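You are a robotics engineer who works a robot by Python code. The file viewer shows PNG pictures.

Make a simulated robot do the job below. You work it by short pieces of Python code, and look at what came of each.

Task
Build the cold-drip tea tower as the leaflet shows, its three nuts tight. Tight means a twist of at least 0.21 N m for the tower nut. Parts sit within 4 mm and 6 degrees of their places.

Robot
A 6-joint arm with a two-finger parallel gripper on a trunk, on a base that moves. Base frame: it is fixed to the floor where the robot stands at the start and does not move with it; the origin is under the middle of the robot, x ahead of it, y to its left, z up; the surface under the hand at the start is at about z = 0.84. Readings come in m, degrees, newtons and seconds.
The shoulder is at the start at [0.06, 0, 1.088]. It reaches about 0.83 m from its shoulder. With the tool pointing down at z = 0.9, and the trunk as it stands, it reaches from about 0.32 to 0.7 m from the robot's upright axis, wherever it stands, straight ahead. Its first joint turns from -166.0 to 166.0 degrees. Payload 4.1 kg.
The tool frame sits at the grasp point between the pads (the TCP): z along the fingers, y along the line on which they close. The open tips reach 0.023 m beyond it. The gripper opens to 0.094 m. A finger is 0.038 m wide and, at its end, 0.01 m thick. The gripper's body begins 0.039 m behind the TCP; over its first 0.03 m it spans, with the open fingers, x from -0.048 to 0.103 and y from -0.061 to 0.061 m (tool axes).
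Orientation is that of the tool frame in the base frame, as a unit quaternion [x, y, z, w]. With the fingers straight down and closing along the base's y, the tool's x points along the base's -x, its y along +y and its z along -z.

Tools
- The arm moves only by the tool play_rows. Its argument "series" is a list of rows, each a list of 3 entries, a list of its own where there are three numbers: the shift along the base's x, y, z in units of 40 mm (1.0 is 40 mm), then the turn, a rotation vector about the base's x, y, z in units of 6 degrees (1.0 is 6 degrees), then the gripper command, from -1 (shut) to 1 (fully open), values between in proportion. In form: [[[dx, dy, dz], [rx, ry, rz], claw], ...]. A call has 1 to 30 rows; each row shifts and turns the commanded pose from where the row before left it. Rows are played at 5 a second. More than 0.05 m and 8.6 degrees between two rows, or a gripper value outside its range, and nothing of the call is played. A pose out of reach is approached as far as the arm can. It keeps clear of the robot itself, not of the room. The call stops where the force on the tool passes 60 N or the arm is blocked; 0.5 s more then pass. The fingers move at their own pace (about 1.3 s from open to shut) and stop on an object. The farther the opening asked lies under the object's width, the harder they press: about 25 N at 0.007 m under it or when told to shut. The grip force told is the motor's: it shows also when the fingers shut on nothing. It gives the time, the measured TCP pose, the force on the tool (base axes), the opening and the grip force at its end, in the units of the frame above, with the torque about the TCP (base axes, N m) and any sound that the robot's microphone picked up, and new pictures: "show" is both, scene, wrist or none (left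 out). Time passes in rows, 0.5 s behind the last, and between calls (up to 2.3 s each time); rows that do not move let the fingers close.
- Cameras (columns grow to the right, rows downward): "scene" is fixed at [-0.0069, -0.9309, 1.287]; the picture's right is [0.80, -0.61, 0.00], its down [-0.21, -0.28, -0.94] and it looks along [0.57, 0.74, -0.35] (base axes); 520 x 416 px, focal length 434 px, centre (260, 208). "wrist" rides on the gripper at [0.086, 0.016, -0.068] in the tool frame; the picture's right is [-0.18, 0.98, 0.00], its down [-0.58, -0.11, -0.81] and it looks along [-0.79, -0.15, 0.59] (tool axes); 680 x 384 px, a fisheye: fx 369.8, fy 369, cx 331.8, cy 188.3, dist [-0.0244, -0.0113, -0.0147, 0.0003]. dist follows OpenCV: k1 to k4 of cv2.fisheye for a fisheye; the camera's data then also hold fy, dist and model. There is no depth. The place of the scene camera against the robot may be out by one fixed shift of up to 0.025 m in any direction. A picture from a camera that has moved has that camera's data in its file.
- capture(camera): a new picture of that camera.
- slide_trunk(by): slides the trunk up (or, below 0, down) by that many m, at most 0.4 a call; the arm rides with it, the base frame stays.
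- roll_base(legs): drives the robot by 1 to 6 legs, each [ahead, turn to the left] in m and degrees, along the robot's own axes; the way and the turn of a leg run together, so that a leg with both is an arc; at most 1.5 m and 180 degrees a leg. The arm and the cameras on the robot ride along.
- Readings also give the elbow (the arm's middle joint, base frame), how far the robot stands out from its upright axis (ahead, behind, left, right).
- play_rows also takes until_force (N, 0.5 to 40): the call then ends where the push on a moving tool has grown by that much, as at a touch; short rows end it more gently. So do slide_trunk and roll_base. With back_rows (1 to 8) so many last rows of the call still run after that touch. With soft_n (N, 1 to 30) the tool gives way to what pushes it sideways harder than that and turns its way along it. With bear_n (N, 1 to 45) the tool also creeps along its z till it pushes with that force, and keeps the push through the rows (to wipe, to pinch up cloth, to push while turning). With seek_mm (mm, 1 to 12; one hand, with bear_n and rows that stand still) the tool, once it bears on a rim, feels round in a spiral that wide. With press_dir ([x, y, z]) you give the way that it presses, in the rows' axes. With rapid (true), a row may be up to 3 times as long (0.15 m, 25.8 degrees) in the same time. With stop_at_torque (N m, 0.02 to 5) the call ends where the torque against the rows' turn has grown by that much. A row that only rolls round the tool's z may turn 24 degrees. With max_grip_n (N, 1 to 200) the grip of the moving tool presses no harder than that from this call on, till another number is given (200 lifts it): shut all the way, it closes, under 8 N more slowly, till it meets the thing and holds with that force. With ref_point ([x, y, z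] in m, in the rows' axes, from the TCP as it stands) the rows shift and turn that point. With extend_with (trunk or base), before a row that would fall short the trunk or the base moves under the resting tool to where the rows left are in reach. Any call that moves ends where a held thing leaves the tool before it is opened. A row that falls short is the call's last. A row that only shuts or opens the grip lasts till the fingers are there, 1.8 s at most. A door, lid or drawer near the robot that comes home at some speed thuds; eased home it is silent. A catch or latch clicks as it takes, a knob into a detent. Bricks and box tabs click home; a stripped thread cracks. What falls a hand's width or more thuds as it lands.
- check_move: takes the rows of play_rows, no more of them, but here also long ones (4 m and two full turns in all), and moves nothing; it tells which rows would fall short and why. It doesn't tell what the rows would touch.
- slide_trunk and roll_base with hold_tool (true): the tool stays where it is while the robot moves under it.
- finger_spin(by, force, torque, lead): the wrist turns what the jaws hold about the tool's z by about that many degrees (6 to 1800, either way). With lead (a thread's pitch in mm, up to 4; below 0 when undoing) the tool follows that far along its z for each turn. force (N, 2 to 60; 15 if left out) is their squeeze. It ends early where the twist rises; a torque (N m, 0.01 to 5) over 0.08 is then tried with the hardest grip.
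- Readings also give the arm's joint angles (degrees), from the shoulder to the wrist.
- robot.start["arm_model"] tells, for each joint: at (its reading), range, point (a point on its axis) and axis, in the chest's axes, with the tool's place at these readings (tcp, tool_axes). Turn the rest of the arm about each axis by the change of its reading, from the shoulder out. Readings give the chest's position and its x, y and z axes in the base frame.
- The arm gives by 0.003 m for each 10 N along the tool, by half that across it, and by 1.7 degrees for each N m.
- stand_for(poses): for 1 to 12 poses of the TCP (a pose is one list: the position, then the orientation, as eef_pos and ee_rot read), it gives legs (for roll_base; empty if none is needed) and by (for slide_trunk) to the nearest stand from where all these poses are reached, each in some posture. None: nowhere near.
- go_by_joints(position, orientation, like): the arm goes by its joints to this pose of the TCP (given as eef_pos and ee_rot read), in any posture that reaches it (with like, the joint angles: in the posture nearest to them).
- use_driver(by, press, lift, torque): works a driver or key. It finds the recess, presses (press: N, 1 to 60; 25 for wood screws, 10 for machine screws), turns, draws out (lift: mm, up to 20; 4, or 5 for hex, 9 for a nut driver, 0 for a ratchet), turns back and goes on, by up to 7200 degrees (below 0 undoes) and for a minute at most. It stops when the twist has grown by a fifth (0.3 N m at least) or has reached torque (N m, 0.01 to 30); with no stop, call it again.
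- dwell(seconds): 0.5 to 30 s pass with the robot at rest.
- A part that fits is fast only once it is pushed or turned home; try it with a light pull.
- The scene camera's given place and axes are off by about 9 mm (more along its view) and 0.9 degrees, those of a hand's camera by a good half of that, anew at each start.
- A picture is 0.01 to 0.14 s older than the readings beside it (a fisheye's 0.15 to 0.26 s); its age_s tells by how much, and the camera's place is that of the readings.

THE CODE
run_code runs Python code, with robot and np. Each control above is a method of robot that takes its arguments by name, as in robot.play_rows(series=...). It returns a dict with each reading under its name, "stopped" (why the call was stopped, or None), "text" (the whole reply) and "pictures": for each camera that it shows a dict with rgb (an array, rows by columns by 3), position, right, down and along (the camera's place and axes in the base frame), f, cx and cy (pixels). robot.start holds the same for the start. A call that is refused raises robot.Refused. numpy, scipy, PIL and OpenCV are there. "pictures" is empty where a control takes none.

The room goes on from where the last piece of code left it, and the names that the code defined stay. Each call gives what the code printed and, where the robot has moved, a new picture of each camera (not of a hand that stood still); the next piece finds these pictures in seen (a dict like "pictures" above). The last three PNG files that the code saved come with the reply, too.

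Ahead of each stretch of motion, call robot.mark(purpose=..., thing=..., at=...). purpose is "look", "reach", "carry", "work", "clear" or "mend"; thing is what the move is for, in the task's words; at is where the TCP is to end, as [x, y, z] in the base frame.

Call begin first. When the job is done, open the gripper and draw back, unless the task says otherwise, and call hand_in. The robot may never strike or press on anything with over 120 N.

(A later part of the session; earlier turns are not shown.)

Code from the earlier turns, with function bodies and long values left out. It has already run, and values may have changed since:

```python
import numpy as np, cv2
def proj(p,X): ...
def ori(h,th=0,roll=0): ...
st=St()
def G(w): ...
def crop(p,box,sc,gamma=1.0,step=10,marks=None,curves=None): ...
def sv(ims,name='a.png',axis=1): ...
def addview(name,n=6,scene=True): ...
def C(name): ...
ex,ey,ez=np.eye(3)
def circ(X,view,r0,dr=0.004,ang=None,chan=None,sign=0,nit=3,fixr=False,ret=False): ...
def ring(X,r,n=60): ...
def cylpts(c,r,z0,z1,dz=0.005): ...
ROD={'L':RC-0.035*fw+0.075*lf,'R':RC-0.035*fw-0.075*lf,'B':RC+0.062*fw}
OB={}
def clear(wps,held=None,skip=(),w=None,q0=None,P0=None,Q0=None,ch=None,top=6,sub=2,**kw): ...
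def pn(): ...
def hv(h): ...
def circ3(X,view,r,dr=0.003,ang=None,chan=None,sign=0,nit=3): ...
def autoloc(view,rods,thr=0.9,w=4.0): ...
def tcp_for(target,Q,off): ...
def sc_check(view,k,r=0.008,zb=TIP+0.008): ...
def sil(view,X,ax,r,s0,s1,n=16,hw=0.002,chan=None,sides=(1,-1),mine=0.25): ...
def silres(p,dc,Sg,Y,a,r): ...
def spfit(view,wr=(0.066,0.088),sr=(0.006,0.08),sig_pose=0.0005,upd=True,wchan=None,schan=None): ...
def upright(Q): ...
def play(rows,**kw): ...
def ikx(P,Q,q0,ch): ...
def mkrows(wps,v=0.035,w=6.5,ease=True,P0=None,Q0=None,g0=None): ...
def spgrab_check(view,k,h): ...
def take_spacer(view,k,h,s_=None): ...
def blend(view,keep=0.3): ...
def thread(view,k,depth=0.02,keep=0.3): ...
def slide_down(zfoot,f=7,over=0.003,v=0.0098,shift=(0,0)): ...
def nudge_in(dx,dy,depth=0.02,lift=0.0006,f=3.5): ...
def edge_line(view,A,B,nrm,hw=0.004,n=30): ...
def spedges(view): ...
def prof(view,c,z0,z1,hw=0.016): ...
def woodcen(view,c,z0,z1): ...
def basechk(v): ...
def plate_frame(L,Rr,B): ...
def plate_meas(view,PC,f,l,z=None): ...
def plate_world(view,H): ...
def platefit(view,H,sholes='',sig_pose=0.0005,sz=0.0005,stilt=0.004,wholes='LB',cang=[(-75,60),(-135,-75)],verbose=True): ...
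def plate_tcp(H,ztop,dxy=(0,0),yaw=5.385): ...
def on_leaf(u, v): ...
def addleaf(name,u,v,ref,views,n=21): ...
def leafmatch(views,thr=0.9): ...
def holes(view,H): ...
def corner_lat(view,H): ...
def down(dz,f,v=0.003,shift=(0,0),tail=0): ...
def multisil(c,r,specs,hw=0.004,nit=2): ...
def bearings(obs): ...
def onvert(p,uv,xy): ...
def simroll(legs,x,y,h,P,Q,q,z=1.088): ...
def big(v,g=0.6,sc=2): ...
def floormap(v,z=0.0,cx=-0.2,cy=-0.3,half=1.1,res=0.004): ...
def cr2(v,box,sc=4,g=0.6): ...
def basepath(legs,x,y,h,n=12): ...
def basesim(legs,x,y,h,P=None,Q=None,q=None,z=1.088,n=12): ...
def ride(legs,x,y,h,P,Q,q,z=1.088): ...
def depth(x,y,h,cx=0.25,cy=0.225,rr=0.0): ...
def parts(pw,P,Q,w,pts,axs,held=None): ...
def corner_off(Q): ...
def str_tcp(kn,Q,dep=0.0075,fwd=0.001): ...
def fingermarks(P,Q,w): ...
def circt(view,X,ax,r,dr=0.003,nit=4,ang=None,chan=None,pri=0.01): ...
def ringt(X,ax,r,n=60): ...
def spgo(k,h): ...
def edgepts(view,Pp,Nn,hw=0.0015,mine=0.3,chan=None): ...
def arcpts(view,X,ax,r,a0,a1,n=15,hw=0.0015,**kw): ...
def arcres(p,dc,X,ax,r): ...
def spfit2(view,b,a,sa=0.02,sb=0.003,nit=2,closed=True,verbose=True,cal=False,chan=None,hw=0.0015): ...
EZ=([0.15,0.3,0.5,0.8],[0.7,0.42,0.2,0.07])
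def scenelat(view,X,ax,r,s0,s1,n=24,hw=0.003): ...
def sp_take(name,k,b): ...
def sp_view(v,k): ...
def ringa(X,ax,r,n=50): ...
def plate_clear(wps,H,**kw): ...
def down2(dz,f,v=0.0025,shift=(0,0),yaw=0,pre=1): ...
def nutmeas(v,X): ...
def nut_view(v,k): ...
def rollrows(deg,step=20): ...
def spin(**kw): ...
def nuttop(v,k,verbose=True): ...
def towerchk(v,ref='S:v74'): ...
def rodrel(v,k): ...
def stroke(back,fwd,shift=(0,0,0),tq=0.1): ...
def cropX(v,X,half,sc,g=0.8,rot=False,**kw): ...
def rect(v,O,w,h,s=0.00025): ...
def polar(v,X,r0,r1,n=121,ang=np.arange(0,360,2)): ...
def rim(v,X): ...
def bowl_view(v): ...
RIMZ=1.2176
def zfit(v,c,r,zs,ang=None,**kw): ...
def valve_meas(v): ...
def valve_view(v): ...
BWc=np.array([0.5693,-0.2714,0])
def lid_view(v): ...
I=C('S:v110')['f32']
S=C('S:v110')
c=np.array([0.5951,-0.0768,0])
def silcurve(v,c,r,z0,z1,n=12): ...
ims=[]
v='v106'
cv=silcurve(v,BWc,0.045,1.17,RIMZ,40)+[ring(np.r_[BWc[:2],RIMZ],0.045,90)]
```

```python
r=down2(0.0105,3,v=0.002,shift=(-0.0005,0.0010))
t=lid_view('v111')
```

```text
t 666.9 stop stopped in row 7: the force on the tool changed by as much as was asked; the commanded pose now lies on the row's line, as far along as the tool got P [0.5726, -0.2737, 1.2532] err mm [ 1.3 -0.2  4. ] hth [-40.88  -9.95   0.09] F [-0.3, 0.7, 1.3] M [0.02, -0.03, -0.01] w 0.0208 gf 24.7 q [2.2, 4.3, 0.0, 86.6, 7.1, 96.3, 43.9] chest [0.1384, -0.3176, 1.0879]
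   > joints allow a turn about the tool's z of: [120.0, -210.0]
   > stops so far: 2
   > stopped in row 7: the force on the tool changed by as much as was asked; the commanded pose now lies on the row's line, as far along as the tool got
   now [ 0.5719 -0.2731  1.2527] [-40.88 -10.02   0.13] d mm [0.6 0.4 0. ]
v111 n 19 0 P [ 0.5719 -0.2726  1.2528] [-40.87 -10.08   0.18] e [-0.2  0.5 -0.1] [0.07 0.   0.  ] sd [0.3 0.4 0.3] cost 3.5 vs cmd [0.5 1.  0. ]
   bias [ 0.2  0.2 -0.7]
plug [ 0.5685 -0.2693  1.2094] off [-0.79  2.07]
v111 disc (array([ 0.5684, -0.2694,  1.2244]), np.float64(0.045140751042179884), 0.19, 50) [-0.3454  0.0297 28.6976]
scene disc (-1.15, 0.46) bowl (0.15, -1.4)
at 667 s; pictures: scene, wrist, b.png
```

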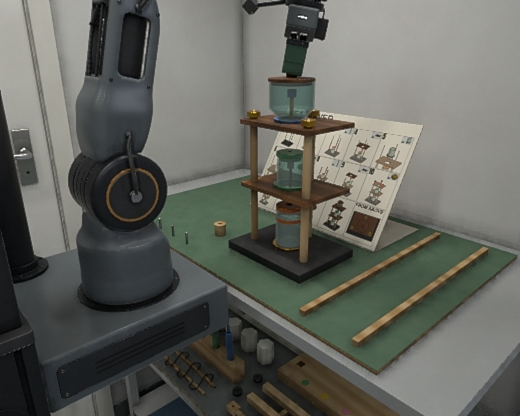

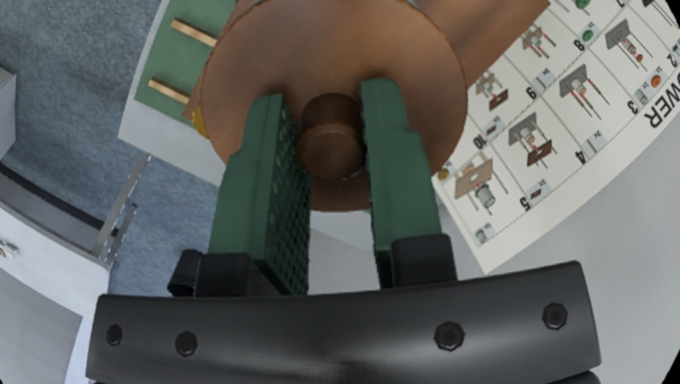

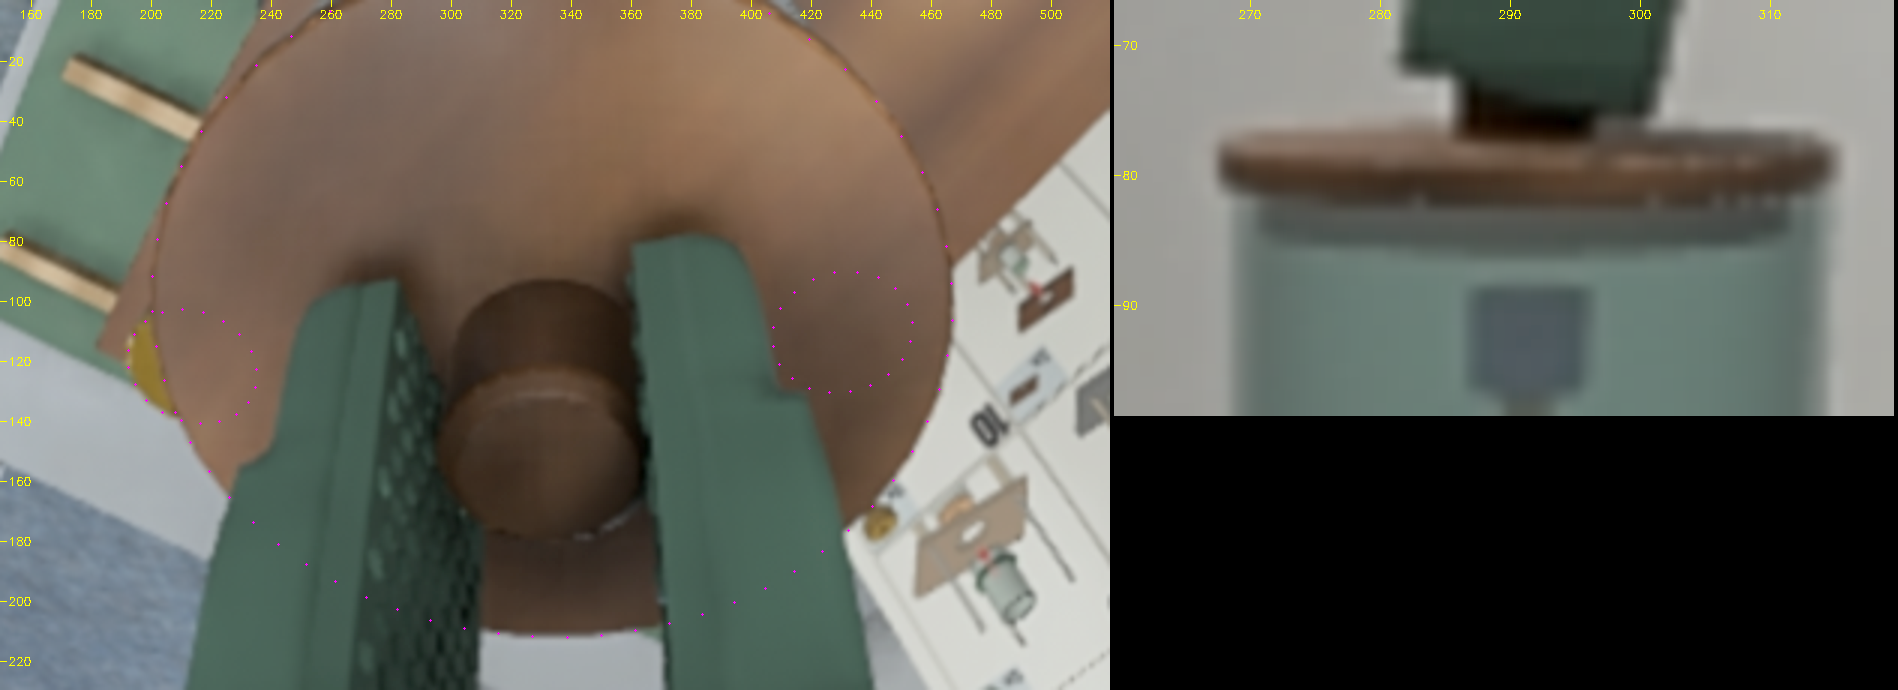

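```python
OB['wlid']=np.r_[cylpts(BWc,0.046,1.2176,1.2246),cylpts(BWc,0.011,1.2246,1.243)]
P0=st.P.copy(); Q0=st.Q; PE=np.array([0.43,-0.205,1.30]); QE=ori(-26,2)
w9=[(P0+[0,0,0.028],Q0,G(0.05)),(P0+[-0.04,0.02,0.05],ori(-37,-7),G(0.07)),(PE,QE,1.0)]
q=clear(w9,v=0.03,ease=EZ,top=5,g0=G(0.045))
if q[5]<114:
    robot.mark(purpose='clear',thing='wooden lid',at=list(map(float,PE)))
    rows=[[[0,0,0],[0,0,0],G(0.045)]]+mkrows(w9,v=0.03,ease=EZ,g0=G(0.045))[0]
    rows+=[[[0,0,0],[0,0,0],1.0]]
    r=play(rows); pn()
    addview('v112',n=10); autoloc('v112',[],w=0); towerchk('S:v112')
    sv([crop(C('S:v112'),(215,55,375,290),5,0.8,20)],'a.png'); sv([crop(C('v112'),(150,0,530,300),3,0.8,0)[::-1,::-1].copy()],'b.png')
```

```text
12 rows; ik err 0 q end [-21.1 -20.7   0.  102.5  -1.6  97.   51.8] max dq [4.4 5.  0.  4.6 1.6 2.1 1.7] min [-21.1 -20.7   0.   80.9  -1.6  96.3  44. ] max [  2.2   4.9   0.  102.5   7.  102.2  51.8]
   [('fing', 'wlid', 2, 0), ('fing', 'bowl', 9, 0), ('fing', 'valve', 31, 0), ('rail', 'wlid', 47, 0), ('body', 'wlid', 47, 0)]
t 670.4 stop None P [0.429, -0.2054, 1.2994] err mm [-1.  -0.4 -0.6] hth [-26.13   2.25  -0.07] F [-0.2, 0.9, -0.4] M [-0.01, 0.04, 0.0] w 0.0935 gf 0.1 q [-21.2, -20.8, 0.0, 102.5, -1.8, 96.9, 52.0] chest [0.1383, -0.3176, 1.088]
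   > joints allow a turn about the tool's z of: [120.0, -220.0]
   > stops so far: 2
   now [ 0.4298 -0.205   1.2997] [-26.13   2.26  -0.03] d mm [-0.2 -0.  -0.3]
v112 n 23 0 P [ 0.4312 -0.2049  1.2994] [-26.13   2.32  -0.01] e [ 1.4  0.1 -0.2] [-0.01 -0.06  0.  ] sd [0.5 0.4 0.4] cost 7.1 vs cmd [ 1.2  0.1 -0.6]
S:v112 px shifts [[0.2800000011920929, 0.23000000417232513], [-0.09000000357627869, 0.05999999865889549], [-0.05999999865889549, 0.029999999329447746], [-0.11999999731779099, -0.11999999731779099], [-0.11999999731779099, 0.11999999731779099]]
at 670 s; pictures: scene, wrist, a.png, b.png
```

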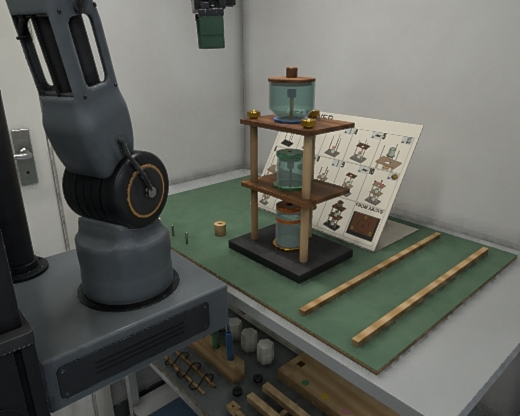

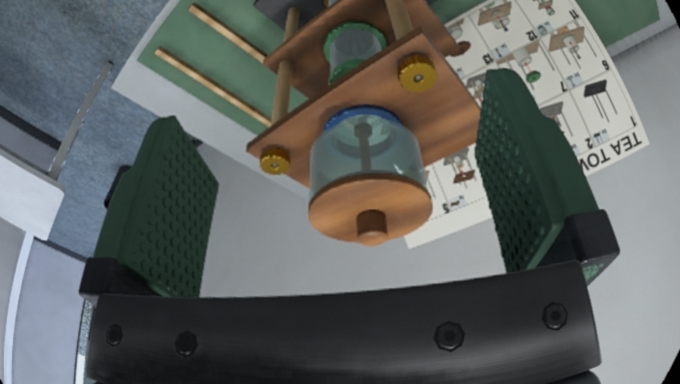

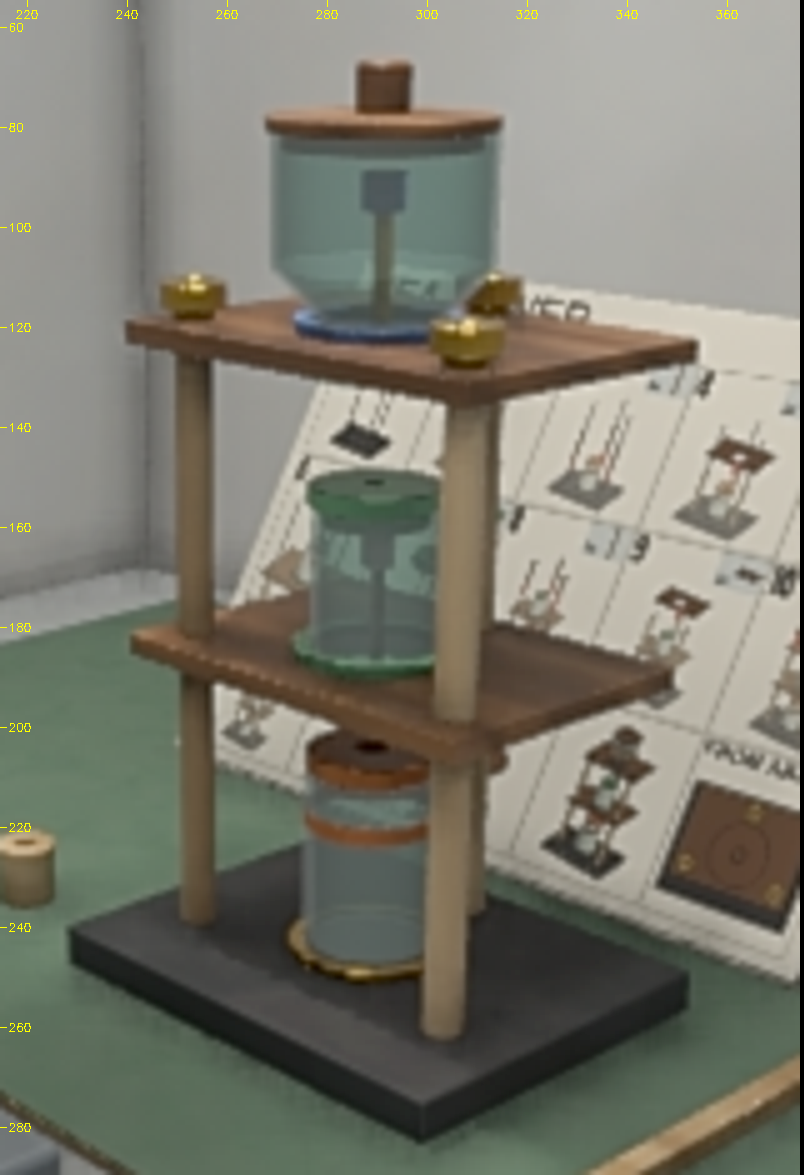

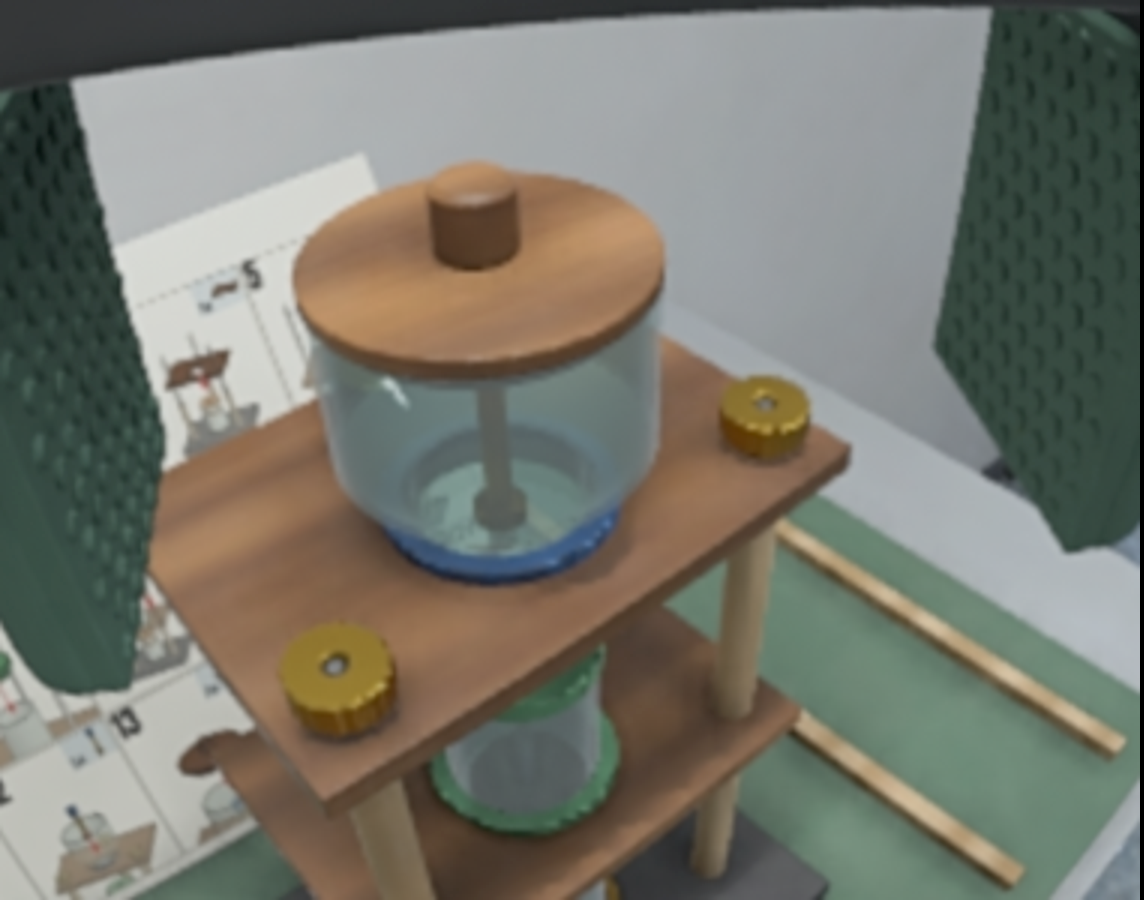

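```python
print('lid',circ3(np.r_[BWc[:2],1.2246],'v112',0.0455,0.002), circt('v112',np.r_[BWc[:2],1.2246],ez,0.0455,0.002))
for k in 'LR': print(k,circ(np.r_[ROD[k][:2],1.1565],'v112',0.0132,0.002),ROD[k])
a=robot.start['pictures']['scene']['rgb']; b=C('S:v112')['rgb']
sv([cv2.resize(a[40:400,130:520],None,fx=2,fy=2,interpolation=cv2.INTER_CUBIC),cv2.resize(b[40:400,130:520],None,fx=2,fy=2,interpolation=cv2.INTER_CUBIC)],'a.png')
```

```text
lid (array([ 0.5666, -0.2692,  1.2242]), 0.23, 85) (array([ 0.5676, -0.2697,  1.2236]), array([-0.0064,  0.0036,  1.    ]), 0.21)
L (array([ 0.5275, -0.1995,  1.1565]), np.float64(0.013511279972510807), 0.31, 90) [ 0.5287 -0.1997  0.    ]
R (array([ 0.5412, -0.3485,  1.1565]), np.float64(0.013586851921743255), 0.35, 83) [ 0.5427 -0.3488  0.    ]
at 670 s; pictures: a.png
```

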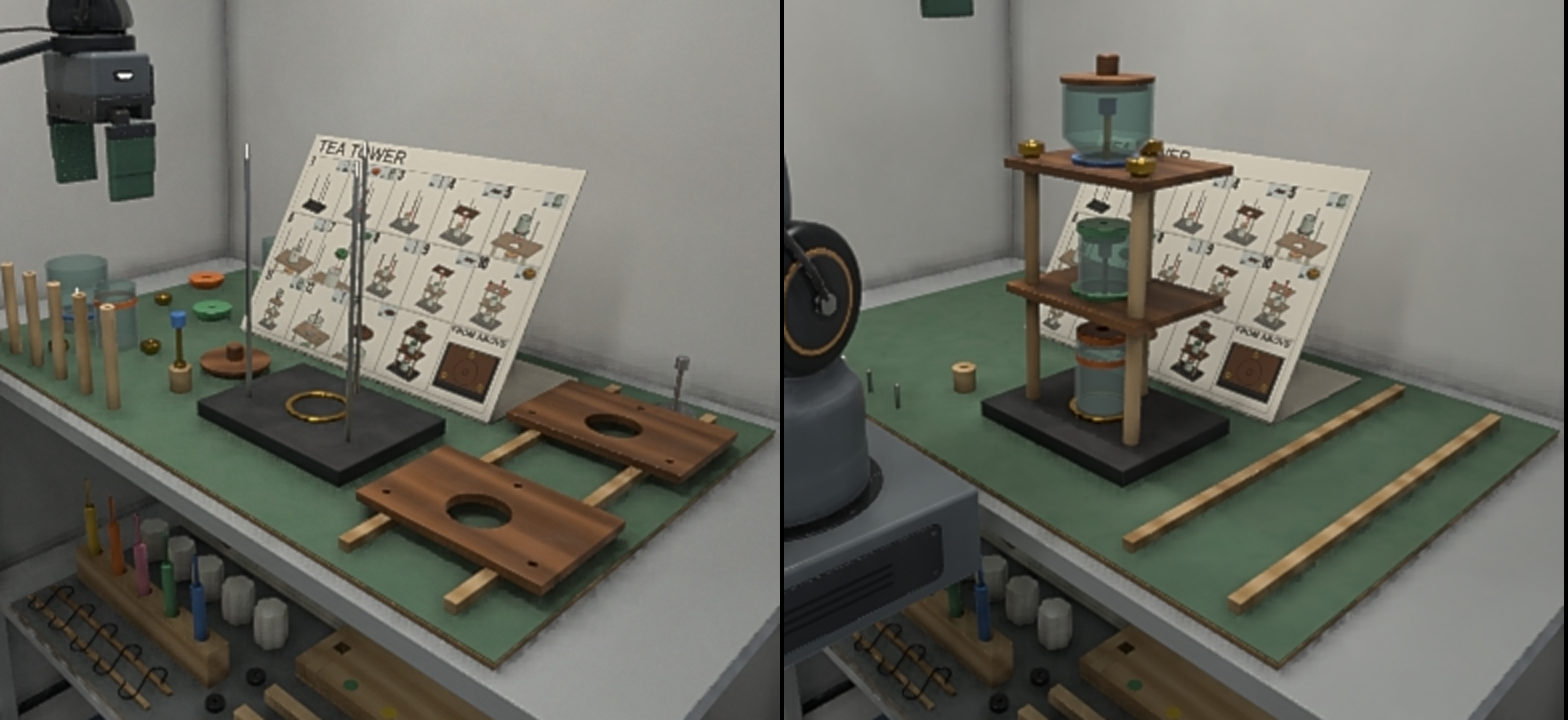

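Request:
hand_in()

```text
Handed in.
```

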